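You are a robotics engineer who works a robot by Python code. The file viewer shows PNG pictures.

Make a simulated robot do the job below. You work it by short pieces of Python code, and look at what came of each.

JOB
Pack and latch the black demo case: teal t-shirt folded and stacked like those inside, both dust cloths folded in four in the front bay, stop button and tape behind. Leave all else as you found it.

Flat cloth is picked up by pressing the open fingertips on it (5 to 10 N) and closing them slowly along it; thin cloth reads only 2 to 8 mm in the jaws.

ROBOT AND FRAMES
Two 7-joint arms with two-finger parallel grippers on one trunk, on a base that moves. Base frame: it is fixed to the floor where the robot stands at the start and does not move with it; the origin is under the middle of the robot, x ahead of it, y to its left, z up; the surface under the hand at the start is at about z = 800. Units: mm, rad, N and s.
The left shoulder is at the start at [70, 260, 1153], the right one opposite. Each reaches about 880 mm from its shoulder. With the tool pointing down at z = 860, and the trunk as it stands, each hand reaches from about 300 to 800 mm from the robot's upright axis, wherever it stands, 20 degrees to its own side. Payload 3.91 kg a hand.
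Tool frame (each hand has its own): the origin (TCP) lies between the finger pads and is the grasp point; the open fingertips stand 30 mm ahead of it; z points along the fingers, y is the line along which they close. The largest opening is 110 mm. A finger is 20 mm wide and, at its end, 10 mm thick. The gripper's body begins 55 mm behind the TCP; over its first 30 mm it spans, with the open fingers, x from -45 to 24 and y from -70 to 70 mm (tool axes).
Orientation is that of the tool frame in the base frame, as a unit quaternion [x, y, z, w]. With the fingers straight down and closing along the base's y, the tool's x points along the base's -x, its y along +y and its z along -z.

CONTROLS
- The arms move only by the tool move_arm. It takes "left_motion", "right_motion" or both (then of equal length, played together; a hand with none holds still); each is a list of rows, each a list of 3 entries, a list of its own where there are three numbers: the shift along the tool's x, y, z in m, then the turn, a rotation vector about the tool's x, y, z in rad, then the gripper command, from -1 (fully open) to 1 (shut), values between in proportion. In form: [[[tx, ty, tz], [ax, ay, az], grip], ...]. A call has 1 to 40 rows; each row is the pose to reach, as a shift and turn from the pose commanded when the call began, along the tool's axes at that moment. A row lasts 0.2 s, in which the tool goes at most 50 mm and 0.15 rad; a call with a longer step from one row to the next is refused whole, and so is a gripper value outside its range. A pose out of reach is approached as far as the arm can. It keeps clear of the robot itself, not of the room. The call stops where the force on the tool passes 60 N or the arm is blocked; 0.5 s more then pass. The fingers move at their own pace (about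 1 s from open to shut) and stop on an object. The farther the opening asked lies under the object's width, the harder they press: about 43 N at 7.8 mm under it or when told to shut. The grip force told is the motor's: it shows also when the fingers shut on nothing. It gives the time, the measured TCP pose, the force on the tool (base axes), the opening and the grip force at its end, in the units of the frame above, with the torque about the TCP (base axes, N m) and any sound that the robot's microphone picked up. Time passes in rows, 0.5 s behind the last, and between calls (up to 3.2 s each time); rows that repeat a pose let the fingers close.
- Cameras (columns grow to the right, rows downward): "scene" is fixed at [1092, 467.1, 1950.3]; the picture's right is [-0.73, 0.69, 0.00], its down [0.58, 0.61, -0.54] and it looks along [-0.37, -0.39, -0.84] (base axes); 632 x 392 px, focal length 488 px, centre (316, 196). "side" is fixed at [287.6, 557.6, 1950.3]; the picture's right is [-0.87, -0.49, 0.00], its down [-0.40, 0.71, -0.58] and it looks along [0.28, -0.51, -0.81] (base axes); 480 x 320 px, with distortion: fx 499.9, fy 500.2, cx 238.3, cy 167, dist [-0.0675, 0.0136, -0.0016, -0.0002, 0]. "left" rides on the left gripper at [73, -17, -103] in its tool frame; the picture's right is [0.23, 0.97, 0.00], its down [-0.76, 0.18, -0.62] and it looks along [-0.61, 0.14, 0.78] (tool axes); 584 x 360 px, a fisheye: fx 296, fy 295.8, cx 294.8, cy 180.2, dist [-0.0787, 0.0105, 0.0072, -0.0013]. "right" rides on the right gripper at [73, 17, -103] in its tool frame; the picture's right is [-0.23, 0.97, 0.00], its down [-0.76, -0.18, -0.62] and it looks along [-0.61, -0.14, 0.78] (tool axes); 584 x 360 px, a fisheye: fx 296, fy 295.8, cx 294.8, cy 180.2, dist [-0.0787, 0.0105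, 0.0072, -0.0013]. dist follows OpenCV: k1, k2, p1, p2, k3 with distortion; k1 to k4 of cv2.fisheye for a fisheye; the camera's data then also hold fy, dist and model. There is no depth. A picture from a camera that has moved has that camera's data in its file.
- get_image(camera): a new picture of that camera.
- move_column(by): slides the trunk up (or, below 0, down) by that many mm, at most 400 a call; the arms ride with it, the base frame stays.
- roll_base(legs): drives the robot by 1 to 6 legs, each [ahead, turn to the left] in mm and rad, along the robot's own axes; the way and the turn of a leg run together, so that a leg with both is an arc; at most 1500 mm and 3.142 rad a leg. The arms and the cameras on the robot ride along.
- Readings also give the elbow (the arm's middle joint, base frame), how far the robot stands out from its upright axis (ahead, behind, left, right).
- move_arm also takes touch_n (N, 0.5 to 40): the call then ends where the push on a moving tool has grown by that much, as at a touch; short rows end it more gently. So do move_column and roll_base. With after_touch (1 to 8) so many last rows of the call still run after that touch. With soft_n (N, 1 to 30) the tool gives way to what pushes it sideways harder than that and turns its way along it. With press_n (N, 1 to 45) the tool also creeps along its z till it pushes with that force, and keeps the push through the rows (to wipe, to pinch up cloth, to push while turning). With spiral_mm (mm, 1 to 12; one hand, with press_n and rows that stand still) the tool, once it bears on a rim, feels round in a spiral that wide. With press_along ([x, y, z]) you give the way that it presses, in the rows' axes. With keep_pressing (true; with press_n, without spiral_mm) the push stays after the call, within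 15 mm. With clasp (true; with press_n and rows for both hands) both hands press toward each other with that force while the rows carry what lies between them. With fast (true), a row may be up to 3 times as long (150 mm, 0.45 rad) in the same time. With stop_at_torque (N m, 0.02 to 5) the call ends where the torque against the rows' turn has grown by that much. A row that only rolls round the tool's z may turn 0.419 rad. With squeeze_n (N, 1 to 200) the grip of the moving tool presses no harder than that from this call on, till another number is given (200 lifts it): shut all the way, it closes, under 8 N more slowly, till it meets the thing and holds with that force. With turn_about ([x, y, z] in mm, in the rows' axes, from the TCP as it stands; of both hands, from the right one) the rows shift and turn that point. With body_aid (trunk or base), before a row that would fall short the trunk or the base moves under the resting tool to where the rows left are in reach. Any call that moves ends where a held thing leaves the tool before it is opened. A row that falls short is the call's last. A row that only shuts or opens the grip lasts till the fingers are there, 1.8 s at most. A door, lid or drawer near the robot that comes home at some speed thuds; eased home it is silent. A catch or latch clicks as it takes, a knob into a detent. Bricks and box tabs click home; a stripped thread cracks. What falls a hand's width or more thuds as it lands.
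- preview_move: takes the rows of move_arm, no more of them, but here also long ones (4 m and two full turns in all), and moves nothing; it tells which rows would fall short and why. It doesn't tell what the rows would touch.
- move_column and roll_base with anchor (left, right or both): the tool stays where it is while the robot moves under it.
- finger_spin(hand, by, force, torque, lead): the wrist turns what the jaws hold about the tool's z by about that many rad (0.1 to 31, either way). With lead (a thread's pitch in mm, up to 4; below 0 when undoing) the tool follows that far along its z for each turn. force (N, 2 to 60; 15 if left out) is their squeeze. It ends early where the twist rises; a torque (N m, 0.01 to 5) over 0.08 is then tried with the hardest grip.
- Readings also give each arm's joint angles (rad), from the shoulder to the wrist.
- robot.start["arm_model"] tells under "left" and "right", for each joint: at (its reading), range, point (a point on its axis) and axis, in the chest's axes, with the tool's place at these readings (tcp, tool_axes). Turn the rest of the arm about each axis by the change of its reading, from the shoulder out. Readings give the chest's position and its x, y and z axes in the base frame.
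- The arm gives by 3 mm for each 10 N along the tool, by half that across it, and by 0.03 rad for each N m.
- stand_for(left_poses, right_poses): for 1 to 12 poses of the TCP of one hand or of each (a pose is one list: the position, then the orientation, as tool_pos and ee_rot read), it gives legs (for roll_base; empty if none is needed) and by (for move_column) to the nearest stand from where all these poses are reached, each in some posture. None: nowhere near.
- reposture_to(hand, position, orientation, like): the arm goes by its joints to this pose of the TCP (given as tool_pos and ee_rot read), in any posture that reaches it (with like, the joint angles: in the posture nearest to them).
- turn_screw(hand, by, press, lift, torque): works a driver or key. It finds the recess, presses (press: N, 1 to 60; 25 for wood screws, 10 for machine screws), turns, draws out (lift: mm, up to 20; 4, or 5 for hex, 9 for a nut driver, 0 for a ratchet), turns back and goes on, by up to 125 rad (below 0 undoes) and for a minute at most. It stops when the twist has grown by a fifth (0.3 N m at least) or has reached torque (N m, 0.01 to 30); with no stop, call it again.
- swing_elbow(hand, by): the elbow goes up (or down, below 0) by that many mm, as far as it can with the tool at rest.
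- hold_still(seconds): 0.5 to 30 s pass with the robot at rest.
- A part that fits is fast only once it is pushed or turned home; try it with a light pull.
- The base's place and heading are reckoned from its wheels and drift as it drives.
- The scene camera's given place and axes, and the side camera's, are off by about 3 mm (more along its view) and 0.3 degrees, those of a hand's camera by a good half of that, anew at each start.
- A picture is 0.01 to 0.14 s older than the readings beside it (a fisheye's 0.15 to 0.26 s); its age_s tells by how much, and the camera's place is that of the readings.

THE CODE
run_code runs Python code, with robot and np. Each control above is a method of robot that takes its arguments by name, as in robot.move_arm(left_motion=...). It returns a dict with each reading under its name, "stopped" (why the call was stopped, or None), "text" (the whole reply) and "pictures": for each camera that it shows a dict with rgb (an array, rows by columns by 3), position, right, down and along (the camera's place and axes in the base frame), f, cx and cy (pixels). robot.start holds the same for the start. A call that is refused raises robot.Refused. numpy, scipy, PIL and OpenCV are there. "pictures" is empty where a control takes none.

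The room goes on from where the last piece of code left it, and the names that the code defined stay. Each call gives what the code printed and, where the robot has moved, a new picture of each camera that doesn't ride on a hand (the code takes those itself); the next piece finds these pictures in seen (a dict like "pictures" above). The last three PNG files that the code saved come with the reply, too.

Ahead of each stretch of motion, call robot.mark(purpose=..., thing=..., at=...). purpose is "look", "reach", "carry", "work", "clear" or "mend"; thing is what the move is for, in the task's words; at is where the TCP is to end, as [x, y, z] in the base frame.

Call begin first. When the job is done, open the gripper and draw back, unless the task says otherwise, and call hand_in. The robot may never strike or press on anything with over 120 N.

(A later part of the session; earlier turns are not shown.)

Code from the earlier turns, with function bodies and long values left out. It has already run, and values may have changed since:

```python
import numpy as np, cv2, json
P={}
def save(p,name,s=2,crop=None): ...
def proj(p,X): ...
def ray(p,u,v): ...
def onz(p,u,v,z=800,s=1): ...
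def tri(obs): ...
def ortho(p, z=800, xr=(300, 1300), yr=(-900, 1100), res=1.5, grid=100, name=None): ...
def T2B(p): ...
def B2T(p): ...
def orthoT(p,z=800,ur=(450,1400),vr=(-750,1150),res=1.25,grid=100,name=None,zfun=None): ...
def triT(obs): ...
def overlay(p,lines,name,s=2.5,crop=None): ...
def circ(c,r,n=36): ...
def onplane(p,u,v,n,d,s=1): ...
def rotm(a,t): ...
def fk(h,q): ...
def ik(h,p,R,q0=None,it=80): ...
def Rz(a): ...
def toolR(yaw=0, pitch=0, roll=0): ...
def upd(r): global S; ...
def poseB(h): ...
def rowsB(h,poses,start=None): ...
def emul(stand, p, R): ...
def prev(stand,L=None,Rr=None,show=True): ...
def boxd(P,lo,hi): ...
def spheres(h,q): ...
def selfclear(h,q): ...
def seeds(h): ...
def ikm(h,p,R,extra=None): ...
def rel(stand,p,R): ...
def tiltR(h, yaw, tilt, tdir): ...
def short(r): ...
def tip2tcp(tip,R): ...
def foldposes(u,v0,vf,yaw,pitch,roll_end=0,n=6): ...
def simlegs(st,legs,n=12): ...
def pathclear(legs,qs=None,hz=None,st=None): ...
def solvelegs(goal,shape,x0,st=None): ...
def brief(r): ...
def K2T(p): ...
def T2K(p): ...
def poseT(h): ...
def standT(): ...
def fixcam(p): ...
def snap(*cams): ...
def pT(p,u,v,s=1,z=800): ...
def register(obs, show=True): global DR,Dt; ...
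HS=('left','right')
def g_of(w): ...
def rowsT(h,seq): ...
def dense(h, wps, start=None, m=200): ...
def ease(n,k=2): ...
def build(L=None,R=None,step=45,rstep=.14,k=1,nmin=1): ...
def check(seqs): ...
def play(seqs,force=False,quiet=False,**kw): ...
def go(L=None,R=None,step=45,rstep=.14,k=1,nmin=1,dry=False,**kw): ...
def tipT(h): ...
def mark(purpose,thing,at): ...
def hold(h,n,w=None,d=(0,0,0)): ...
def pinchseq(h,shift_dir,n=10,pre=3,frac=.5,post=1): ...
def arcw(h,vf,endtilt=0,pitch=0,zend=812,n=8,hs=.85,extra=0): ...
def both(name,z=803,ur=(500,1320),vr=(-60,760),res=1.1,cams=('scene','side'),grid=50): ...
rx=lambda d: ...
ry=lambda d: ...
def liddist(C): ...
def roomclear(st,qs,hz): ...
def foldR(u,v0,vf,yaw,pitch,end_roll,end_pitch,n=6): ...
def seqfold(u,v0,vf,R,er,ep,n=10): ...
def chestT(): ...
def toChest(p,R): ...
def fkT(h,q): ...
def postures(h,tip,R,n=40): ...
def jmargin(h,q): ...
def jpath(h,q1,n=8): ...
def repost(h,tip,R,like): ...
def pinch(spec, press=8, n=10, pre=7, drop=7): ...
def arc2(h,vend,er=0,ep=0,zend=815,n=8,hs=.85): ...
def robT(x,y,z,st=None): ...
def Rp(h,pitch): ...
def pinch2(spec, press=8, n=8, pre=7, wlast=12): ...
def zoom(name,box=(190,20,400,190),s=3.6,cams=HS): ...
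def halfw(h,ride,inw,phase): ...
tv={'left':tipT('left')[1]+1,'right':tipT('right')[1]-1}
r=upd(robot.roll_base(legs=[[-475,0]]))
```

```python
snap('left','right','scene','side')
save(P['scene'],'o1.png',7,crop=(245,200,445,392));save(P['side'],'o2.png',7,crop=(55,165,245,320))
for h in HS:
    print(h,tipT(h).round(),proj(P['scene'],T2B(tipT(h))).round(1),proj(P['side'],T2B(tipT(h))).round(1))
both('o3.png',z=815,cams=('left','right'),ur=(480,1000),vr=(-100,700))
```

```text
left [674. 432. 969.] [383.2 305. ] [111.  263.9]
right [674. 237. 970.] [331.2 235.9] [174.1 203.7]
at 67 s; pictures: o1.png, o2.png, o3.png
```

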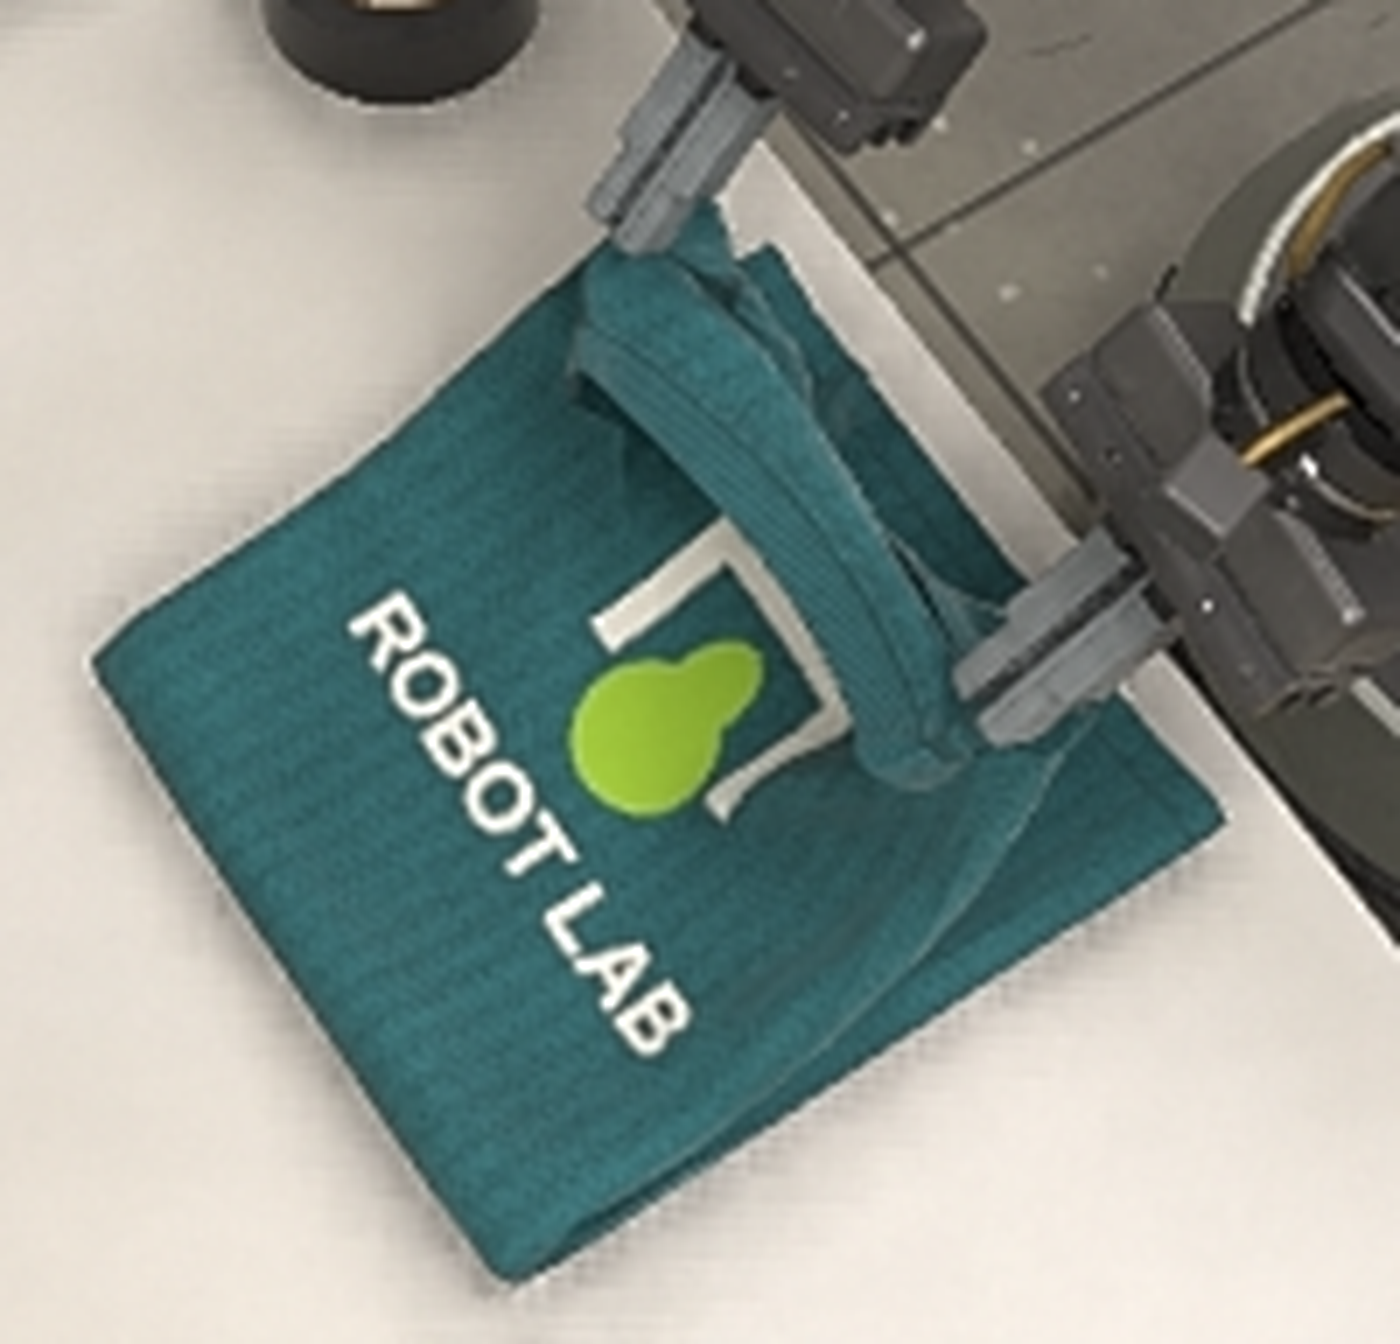

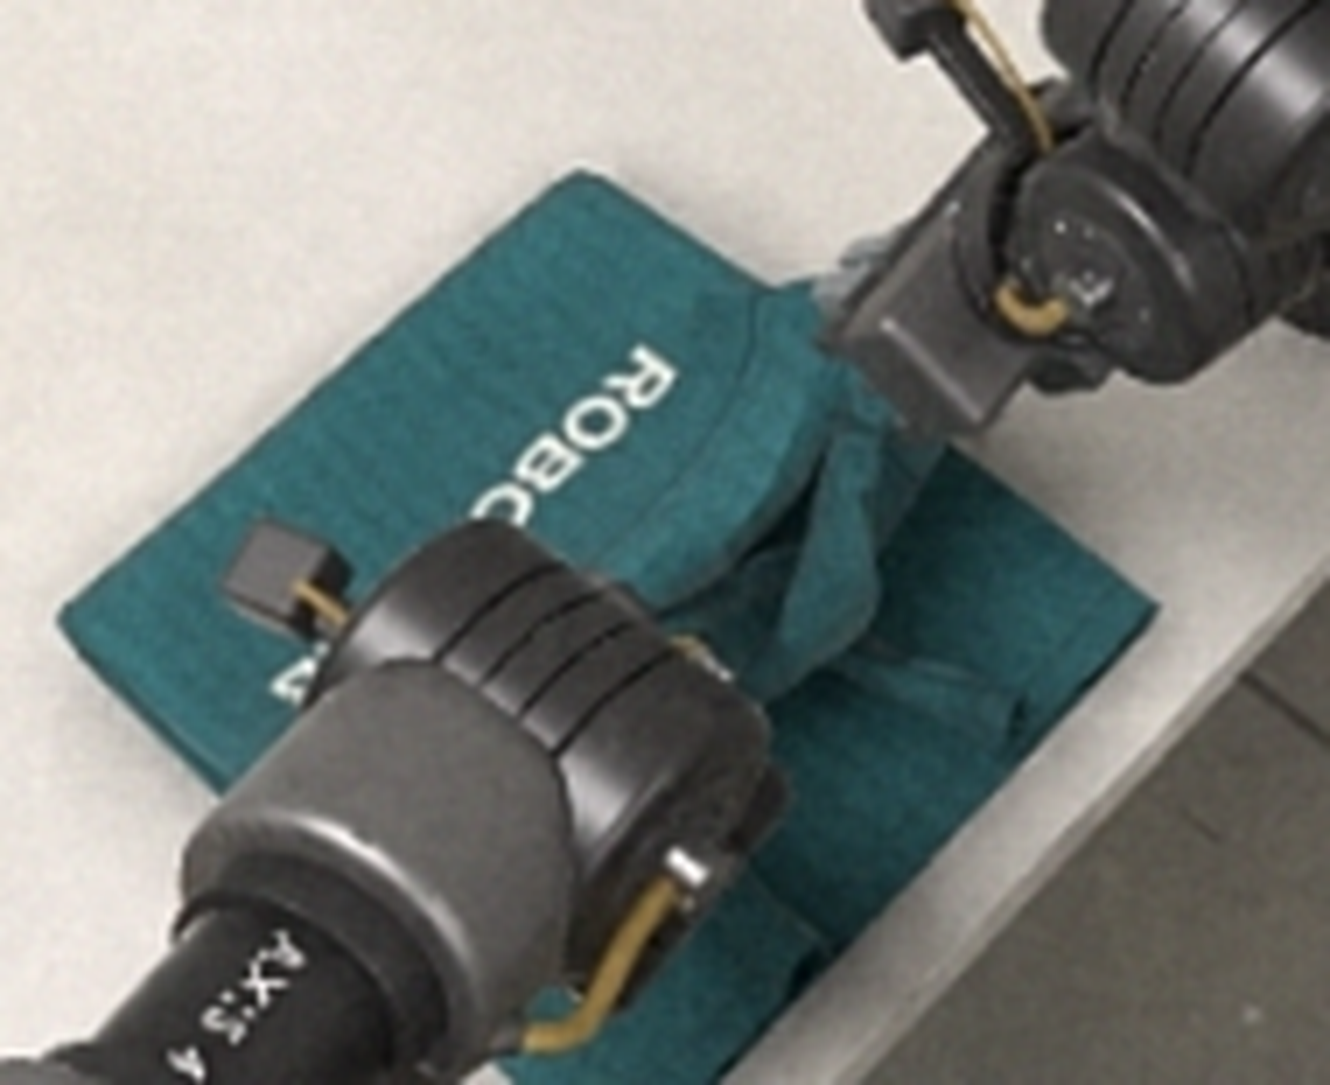

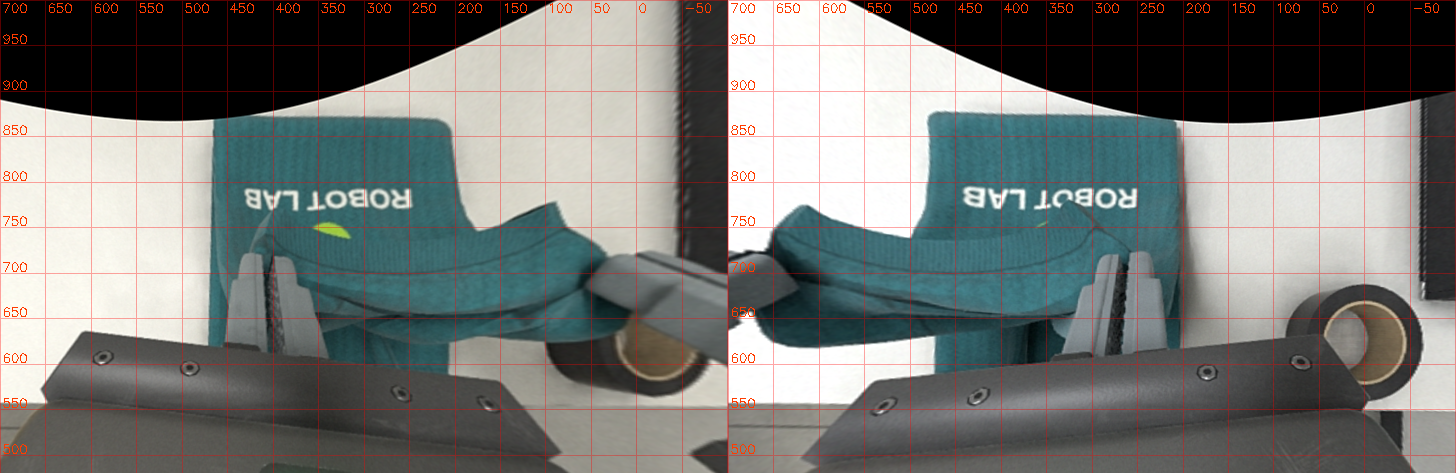

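```python
L_,R_=P['left'],P['right']
register([(pT(L_,20,452,2),539,None),(pT(L_,160,489,2),539,None),(pT(L_,1110,487,2),539,None),(pT(R_,1150,462,2),539,None),(pT(R_,150,507,2),539,None),(pT(L_,470,390,2,808),None,465),(pT(R_,705,395,2,806),None,198)])
for h in HS:print(h,tipT(h).round(),proj(P['scene'],T2B(tipT(h))).round(1))
def mendw(h,inw=22):
    sg=1 if h=='left' else -1;v=tv[h];Y=lambda f:Rz(np.radians(-sg*inw*f))
    return [((770,v,1068),Y(.4)@Rp(h,58),0),((860,v,1150),Y(.5)@Rp(h,75),0),((915,v,1110),Y(.5)@Rp(h,85),0)],[((860,v,1062),Y(.6)@Rp(h,95),0),((760,v,975),Y(.8)@Rp(h,98),0),((680,v,905),Y(1)@Rp(h,95),0)],[((620,v,858),Y(1)@Rp(h,92),0),((590,v,845),Y(1)@Rp(h,92),0)]
tv={'left':tipT('left')[1],'right':tipT('right')[1]}
go(*[sum(mendw(h),[]) for h in HS],dry=True);
```

```text
shift [-10.1 -10.5] deg 0.57 res [ 1.9  1.   1.4 -1.  -3.3 -0.5  0.5] stand [1.9800e+01 3.3240e+02 3.0000e-01 1.2524e+03]
left [663. 428. 969.] [386.2 300.7]
right [665. 233. 970.] [333.5 232.6]
22 every row is in reach
at 67 s; pictures: scene, side
```

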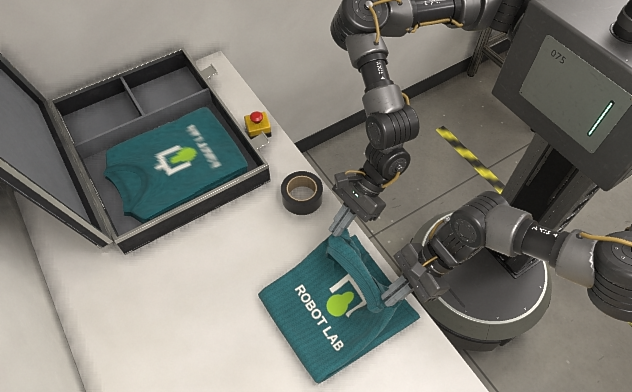

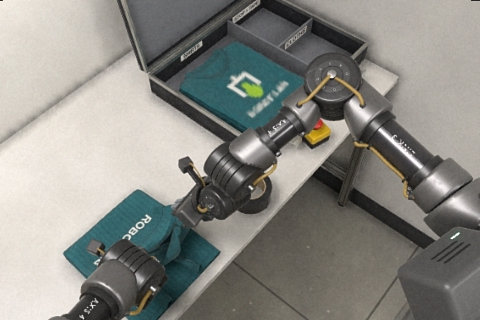

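```python
tv={'left':tipT('left')[1]+2,'right':tipT('right')[1]+1}
mark('mend','teal t-shirt',(660,332,905))
go(*[sum(mendw(h)[:2],[]) for h in HS],step=32)
snap('left','right','scene','side');save(P['scene'],'o1.png',6,crop=(225,190,455,392));save(P['left'],'o2.png',2);both('o3.png',z=815,ur=(480,1000),vr=(50,650),res=.8)
```

```text
t=72.5 stopped=None
 left: T[651.3 440.4 902.9] tip[678.9 429.  905.6] z[ 0.92 -0.38  0.09] y[-0.38 -0.92 -0.  ] F[ 0.8 -0.4 -0.7] w=4.6 g=42.7 q=[ 0.96  0.4  -2.09  1.39  1.2  -0.46 -2.11] elb[ 374.  721. 1034.]
 right: T[650.9 223.  903.5] tip[678.7 234.2 906.1] z[0.92 0.37 0.09] y[ 0.37 -0.93  0.  ] F[ 1.4  2.3 -2. ] w=3.8 g=8.8 q=[ 0.95  0.41 -2.08  1.4   1.2  -0.47 -2.12] elb[ 366.  -48. 1033.]
 stand [1.8300e+01 3.3260e+02 3.0000e-01 1.2529e+03]
 left joints allow a turn about the tool's z of: [1.047, -6.109]
 right joints allow a turn about the tool's z of: [6.109, -1.047]
at 73 s; pictures: scene, side, o1.png, o2.png, o3.png
```

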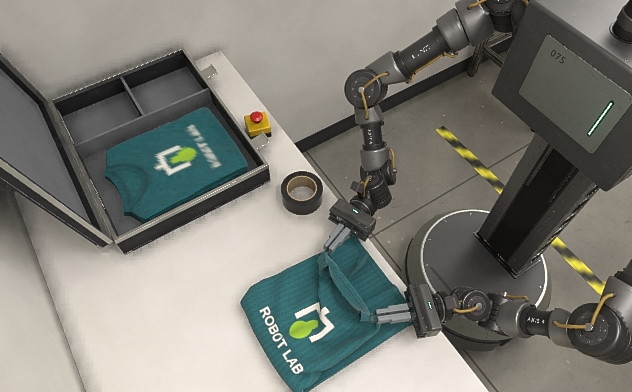

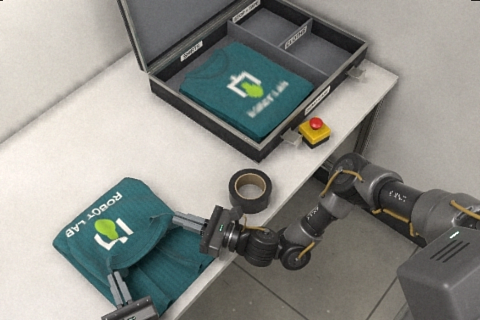

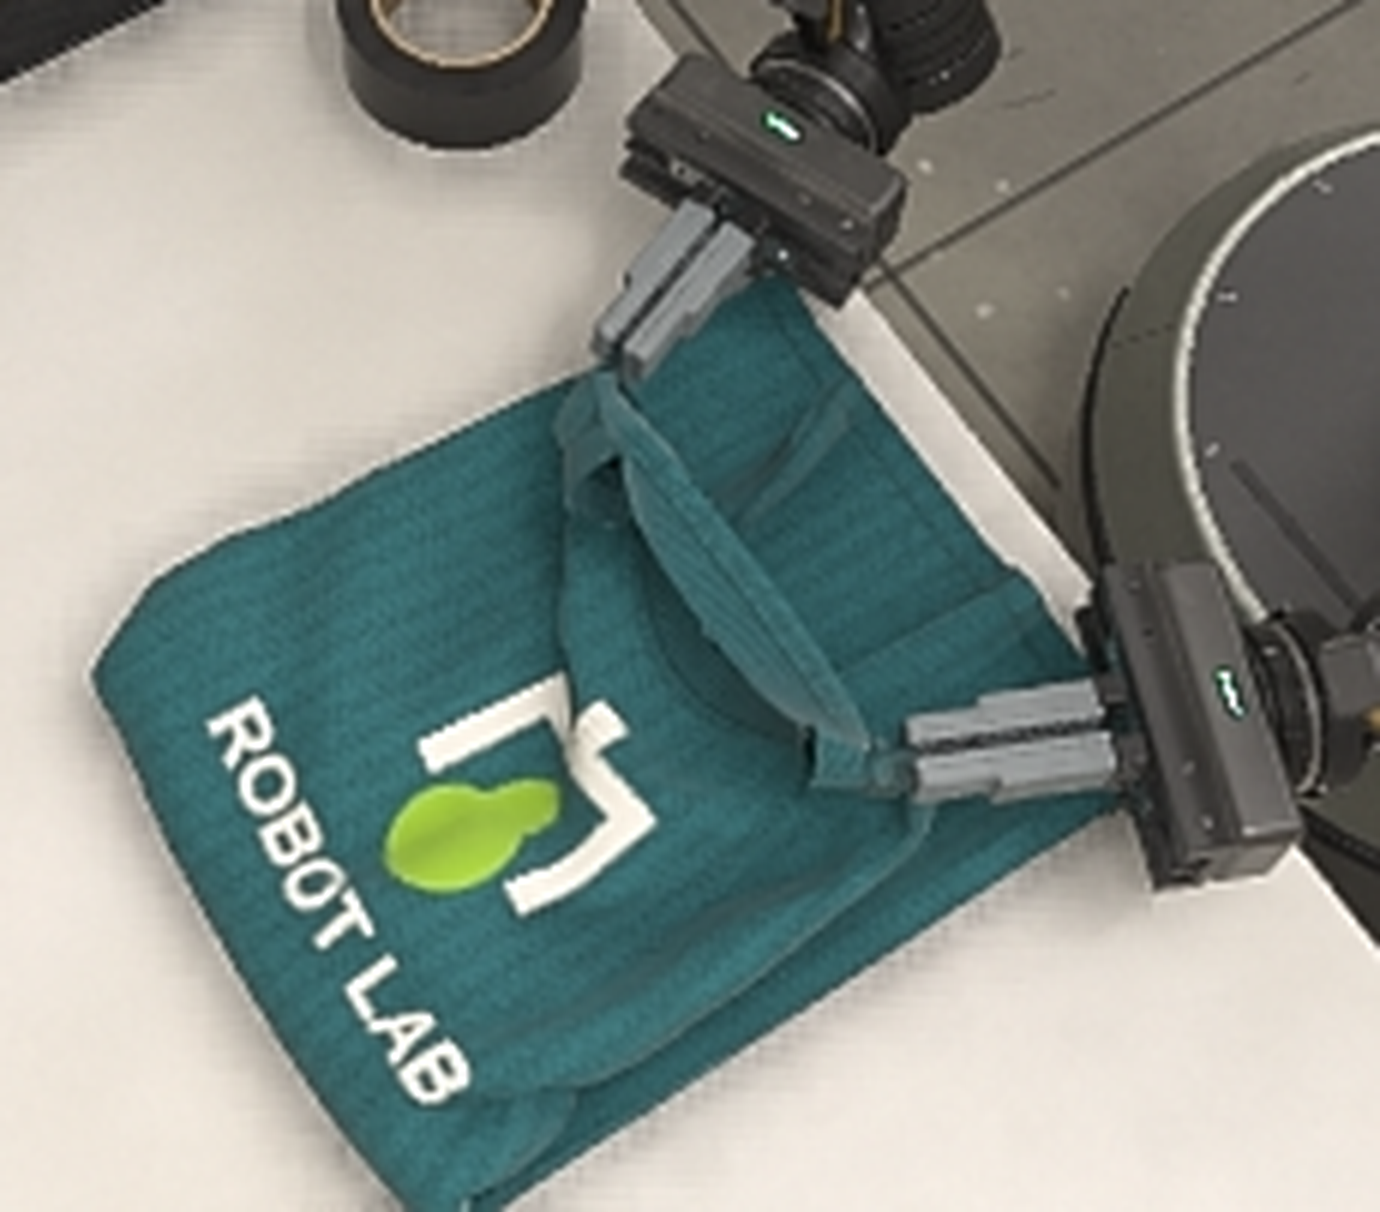

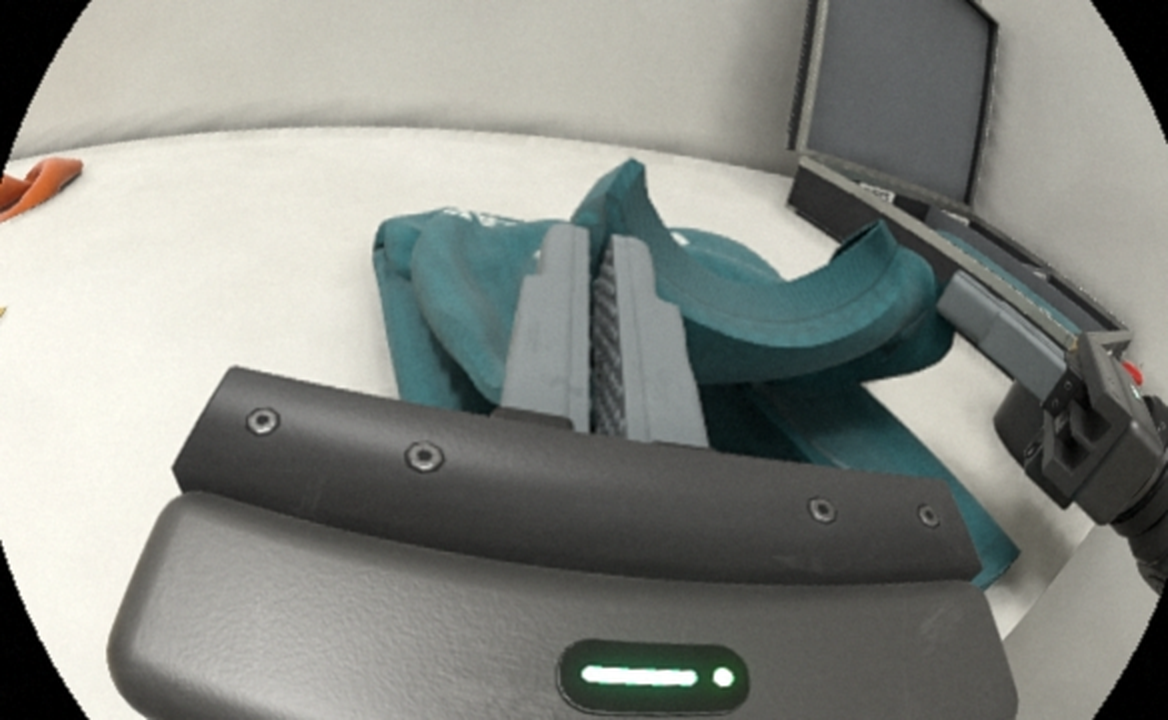

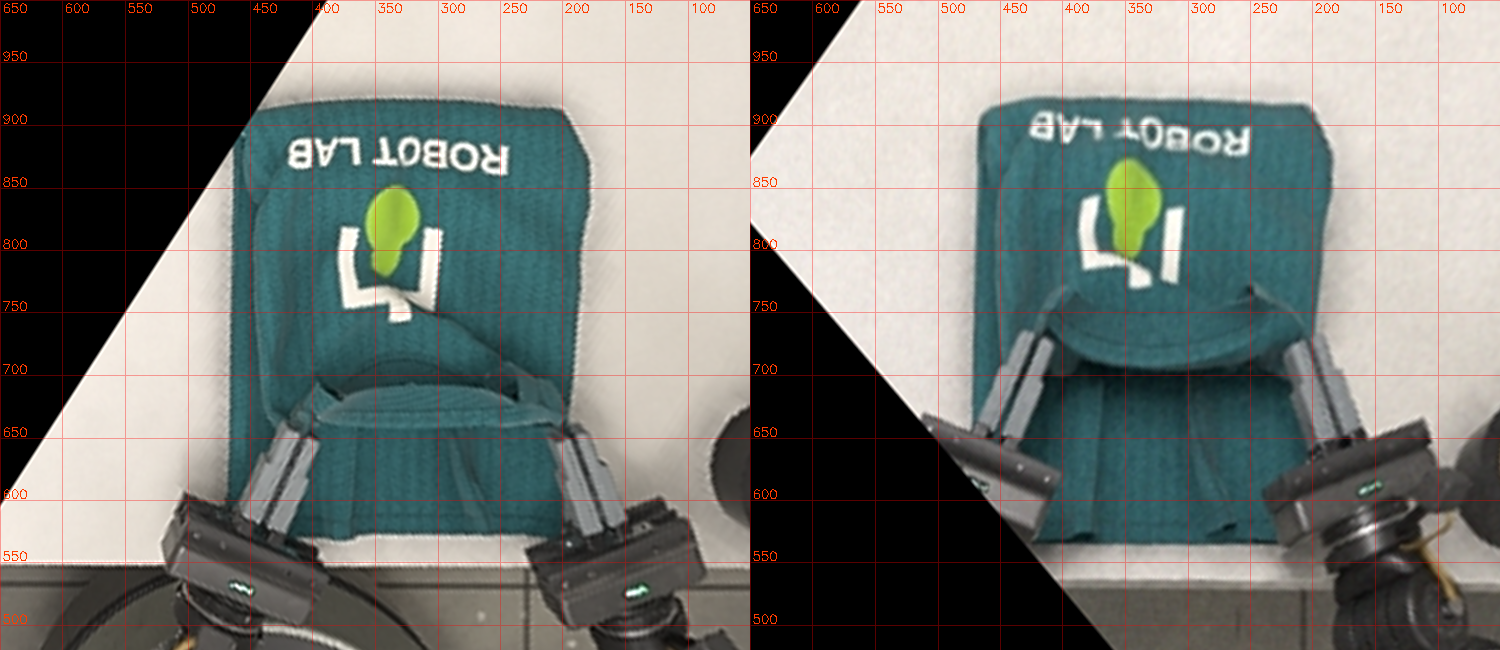

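```python
def Yh(h,a): return Rz(np.radians(-(1 if h=='left' else -1)*a))
tv={'left':432,'right':235}
mark('work','teal t-shirt',(565,332,860))
go(*[[((635,tv[h],875),Yh(h,22)@Rp(h,95),0),((596,tv[h],861),Yh(h,22)@Rp(h,95),0)] for h in HS],step=18)
snap('left','right','scene','side');save(P['scene'],'o1.png',6,crop=(225,190,455,392));save(P['left'],'o2.png',2);both('o3.png',z=815,ur=(480,1000),vr=(50,650),res=.8)
```

```text
t=74.8 stopped=None
 left: T[568.6 442.6 859.3] tip[596.4 431.5 862. ] z[ 0.93 -0.37  0.09] y[-0.37 -0.93 -0.  ] F[ 0.9 -0.4 -0.7] w=4.6 g=42.7 q=[ 0.67  0.45 -1.87  1.51  1.24 -0.27 -2.39] elb[301. 738. 968.]
 right: T[568.7 223.3 858.8] tip[596.4 234.4 861.4] z[0.92 0.37 0.09] y[ 0.37 -0.93  0.  ] F[ 1.7  2.4 -2.2] w=4.1 g=9.6 q=[ 0.66  0.46 -1.86  1.52  1.24 -0.27 -2.4 ] elb[293. -60. 968.]
 stand [1.8600e+01 3.3240e+02 3.0000e-01 1.2518e+03]
 left joints allow a turn about the tool's z of: [0.698, -6.283]
 right joints allow a turn about the tool's z of: [6.283, -0.698]
at 75 s; pictures: scene, side, o1.png, o2.png, o3.png
```

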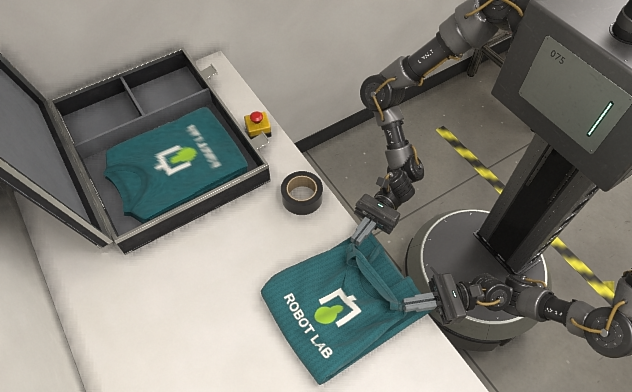

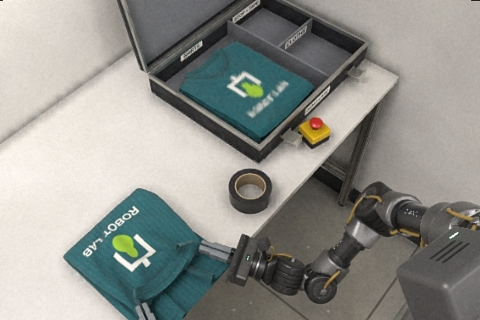

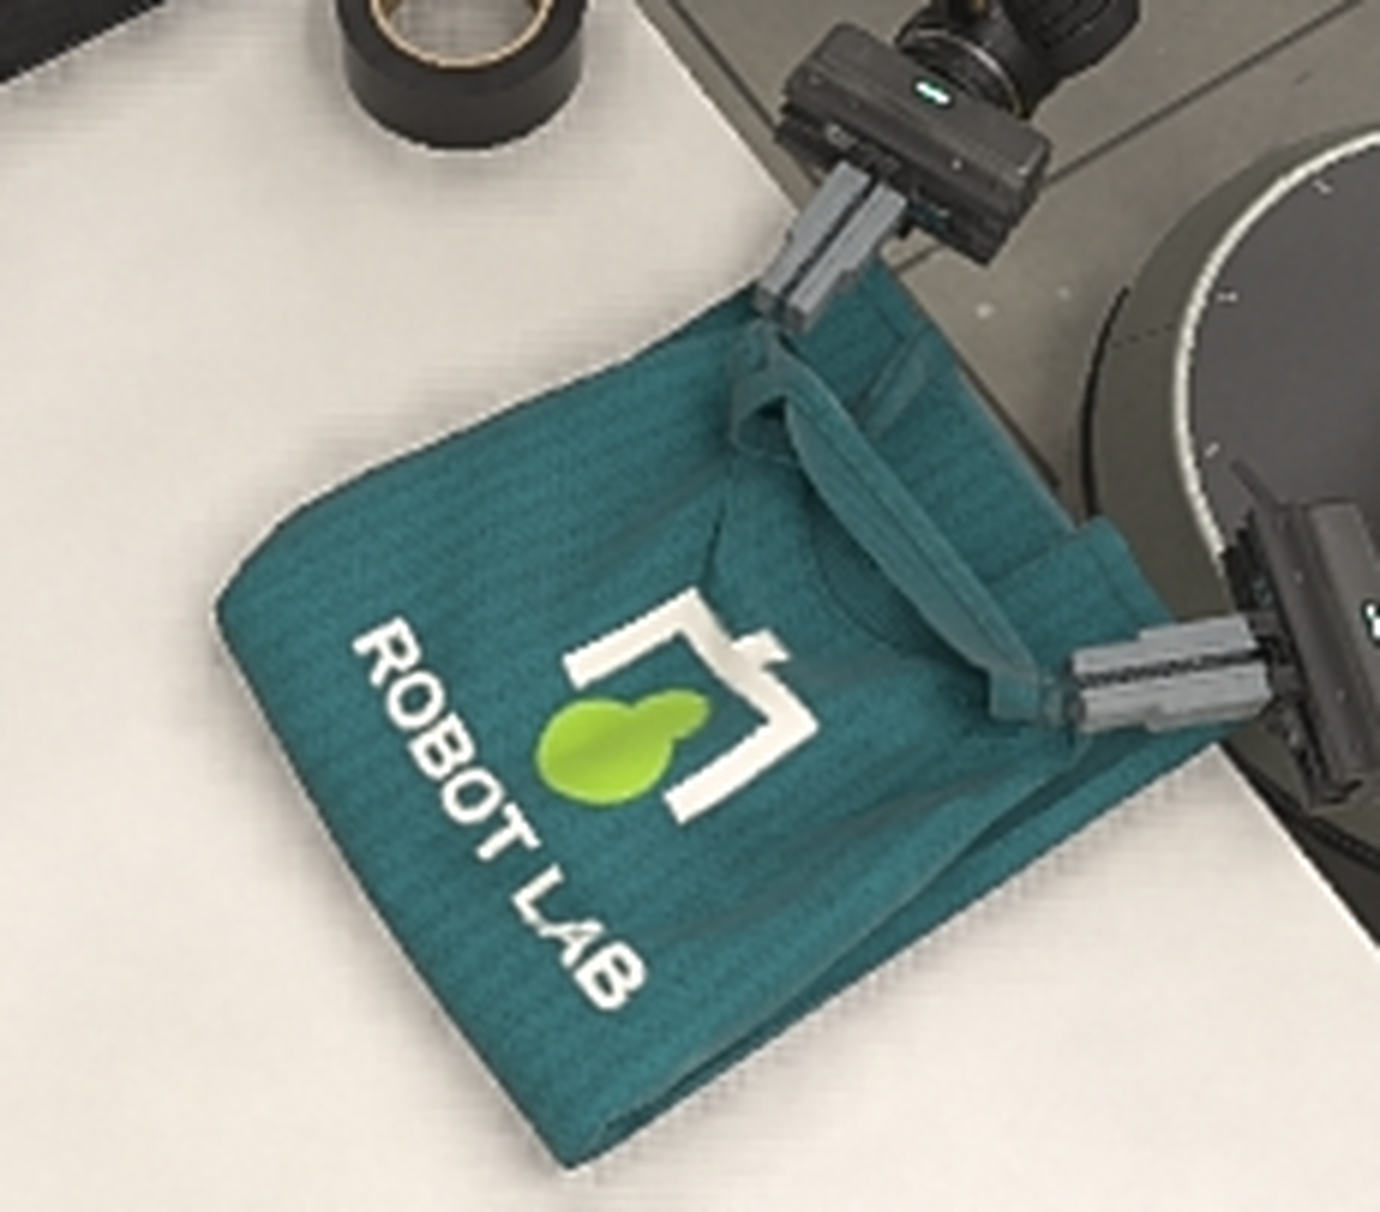

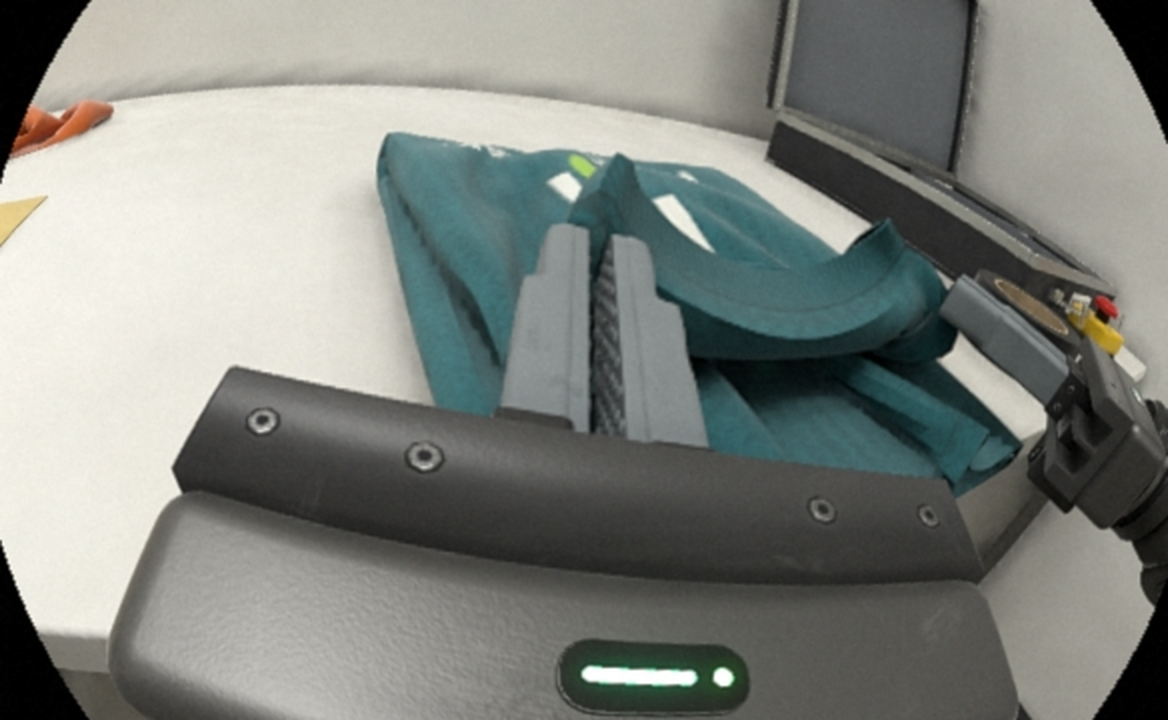

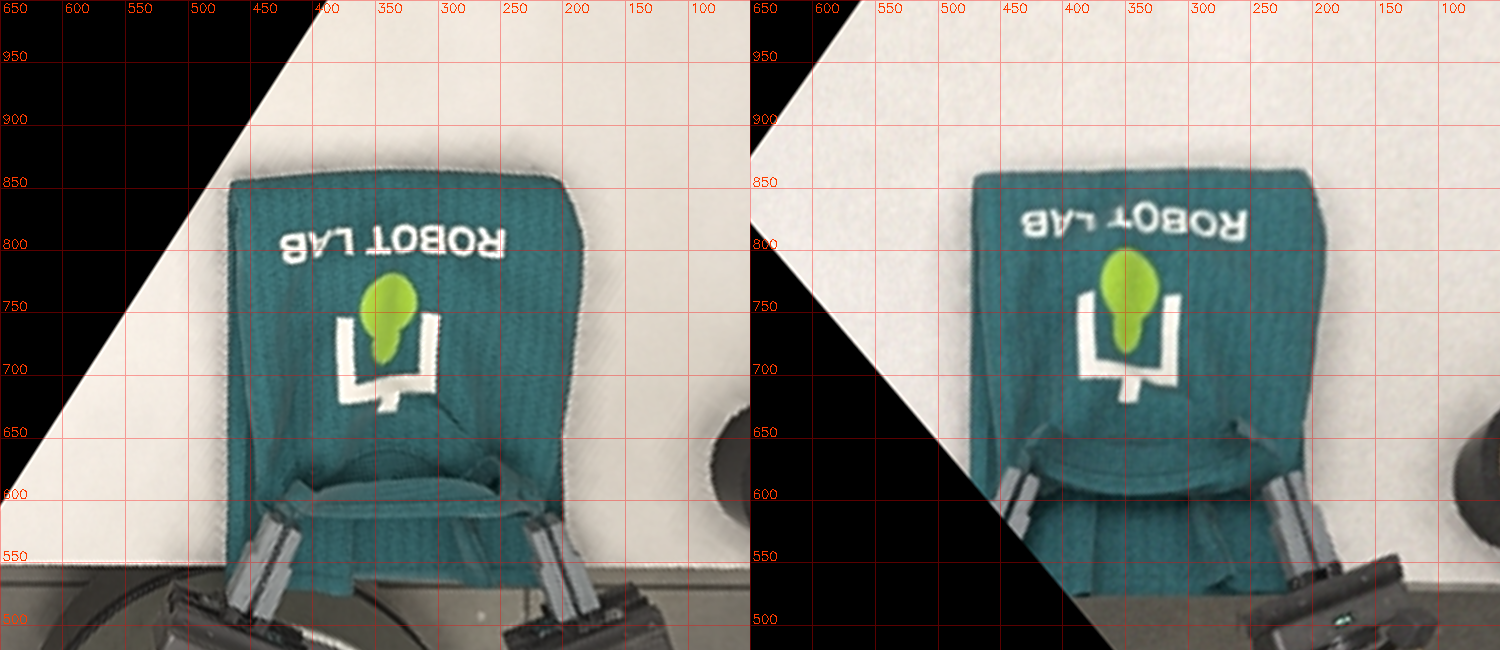

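```python
def Rzx(z,x):
    z=np.array(z,float);z/=np.linalg.norm(z);x=np.array(x,float);x-=z*(x@z);x/=np.linalg.norm(x);return np.stack([x,np.cross(z,x),z],1)
def flipw(h,zs,xs,tips):
    sg=1 if h=='left' else -1
    return [((t[0],tv[h],t[1]),Rzx(np.array(z)*[1,sg,1],np.array(x)*[1,sg,1]),0) for z,x,t in zip(zs,xs,tips)]
cands={'a':([(.55,-.8,-.2),(.15,-.82,-.55)],[(-.2,0,1),(-.9,0,.4)],[(597,866),(585,835)]),
'b':([(.5,-.85,-.15),(.0,-.85,-.5)],[(-.2,0,1),(-.8,0,.6)],[(597,866),(585,840)]),
'c':([(.5,-.85,-.2),(.1,-.75,-.65)],[(-.2,0,1),(-.8,-.3,.4)],[(597,866),(585,830)])}
for k,c in cands.items():
    s=go(*[flipw(h,*c) for h in HS],dry=True)
    low=[]
    for p,R,w in s['left']:
        C=np.array([[x,y,z] for x in(-45,24) for y in(-70,70) for z in(-55,-110)])@R.T+p
        low.append(int(C[C[:,0]>520][:,2].min()) if (C[:,0]>520).any() else None)
    print(k,low,s['left'][-1][1].round(2).T)
```

```text
16 right hand would fall short: row 16 (row 16: joint 3, 7 at its end (1 is at the shoulder); short by 2.0 mm and 0.052 rad; another posture of the arm reaches the last pose; with body_aid the robot looks for a place from which the rows are in reach)
a [814, 823, 832, 840, 847, 856, 866, 875, 812, 810, 809, 809, 809, 811, 813, 815] [[-0.92 -0.32  0.22]
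 [-0.36  0.47 -0.8 ]
 [ 0.15 -0.82 -0.55]]
15 every row is in reach
b [813, 821, 828, 835, 841, 848, 857, 866, 811, 809, 808, 808, 808, 810, 811] [[-0.84 -0.28  0.47]
 [-0.54  0.43 -0.72]
 [-0.   -0.86 -0.51]]
16 every row is in reach
c [813, 822, 829, 837, 844, 850, 860, 870, 879, 819, 818, 818, 818, 819, 821, 822] [[-0.84 -0.41  0.35]
 [-0.53  0.51 -0.67]
 [ 0.1  -0.75 -0.65]]
at 75 s; pictures: scene, side
```

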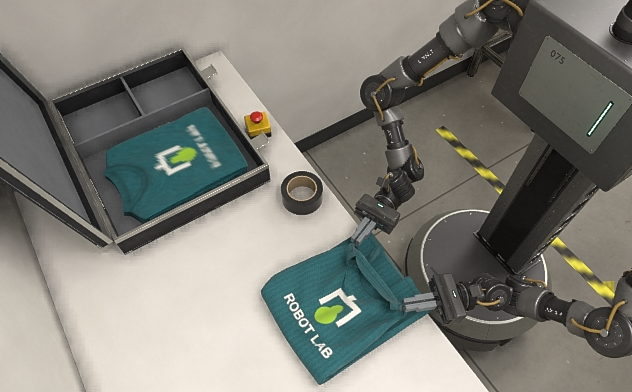

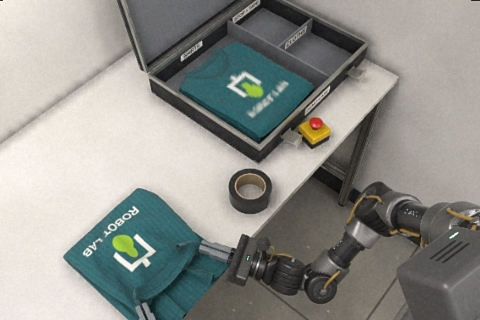

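```python
c=([(.5,-.85,-.2),(.1,-.75,-.65)],[(-.2,0,1),(-.8,-.3,.4)],[(600,866),(588,832)])
mark('work','teal t-shirt',(585,332,852))
go(*[flipw(h,*c) for h in HS])
snap('left','right','scene','side');save(P['scene'],'o1.png',6,crop=(225,190,455,392));save(P['left'],'o2.png',2);both('o3.png',z=815,ur=(480,1000),vr=(50,650),res=.8)
```

```text
t=79.2 stopped=None
 left: T[584.4 454.4 851. ] tip[587.3 431.7 831.5] z[ 0.1  -0.76 -0.65] y[-0.54  0.51 -0.67] F[-0.1 -0.9 -0.3] w=4.3 g=42.5 q=[ 1.5   0.48 -2.42  1.47  0.13  0.34 -2.93] elb[ 432.  757. 1205.]
 right: T[584.2 212.9 851.4] tip[587.  235.5 831.9] z[ 0.09  0.75 -0.65] y[0.53 0.51 0.67] F[-0.  -0.3 -1.1] w=3.8 g=8.7 q=[ 1.51  0.49 -2.42  1.48  0.13  0.33 -2.94] elb[ 423.  -83. 1207.]
 stand [1.8200e+01 3.3240e+02 3.0000e-01 1.2517e+03]
 left joints allow a turn about the tool's z of: [0.0, -6.283]
 right joints allow a turn about the tool's z of: [6.283, 0.0]
at 79 s; pictures: scene, side, o1.png, o2.png, o3.png
```

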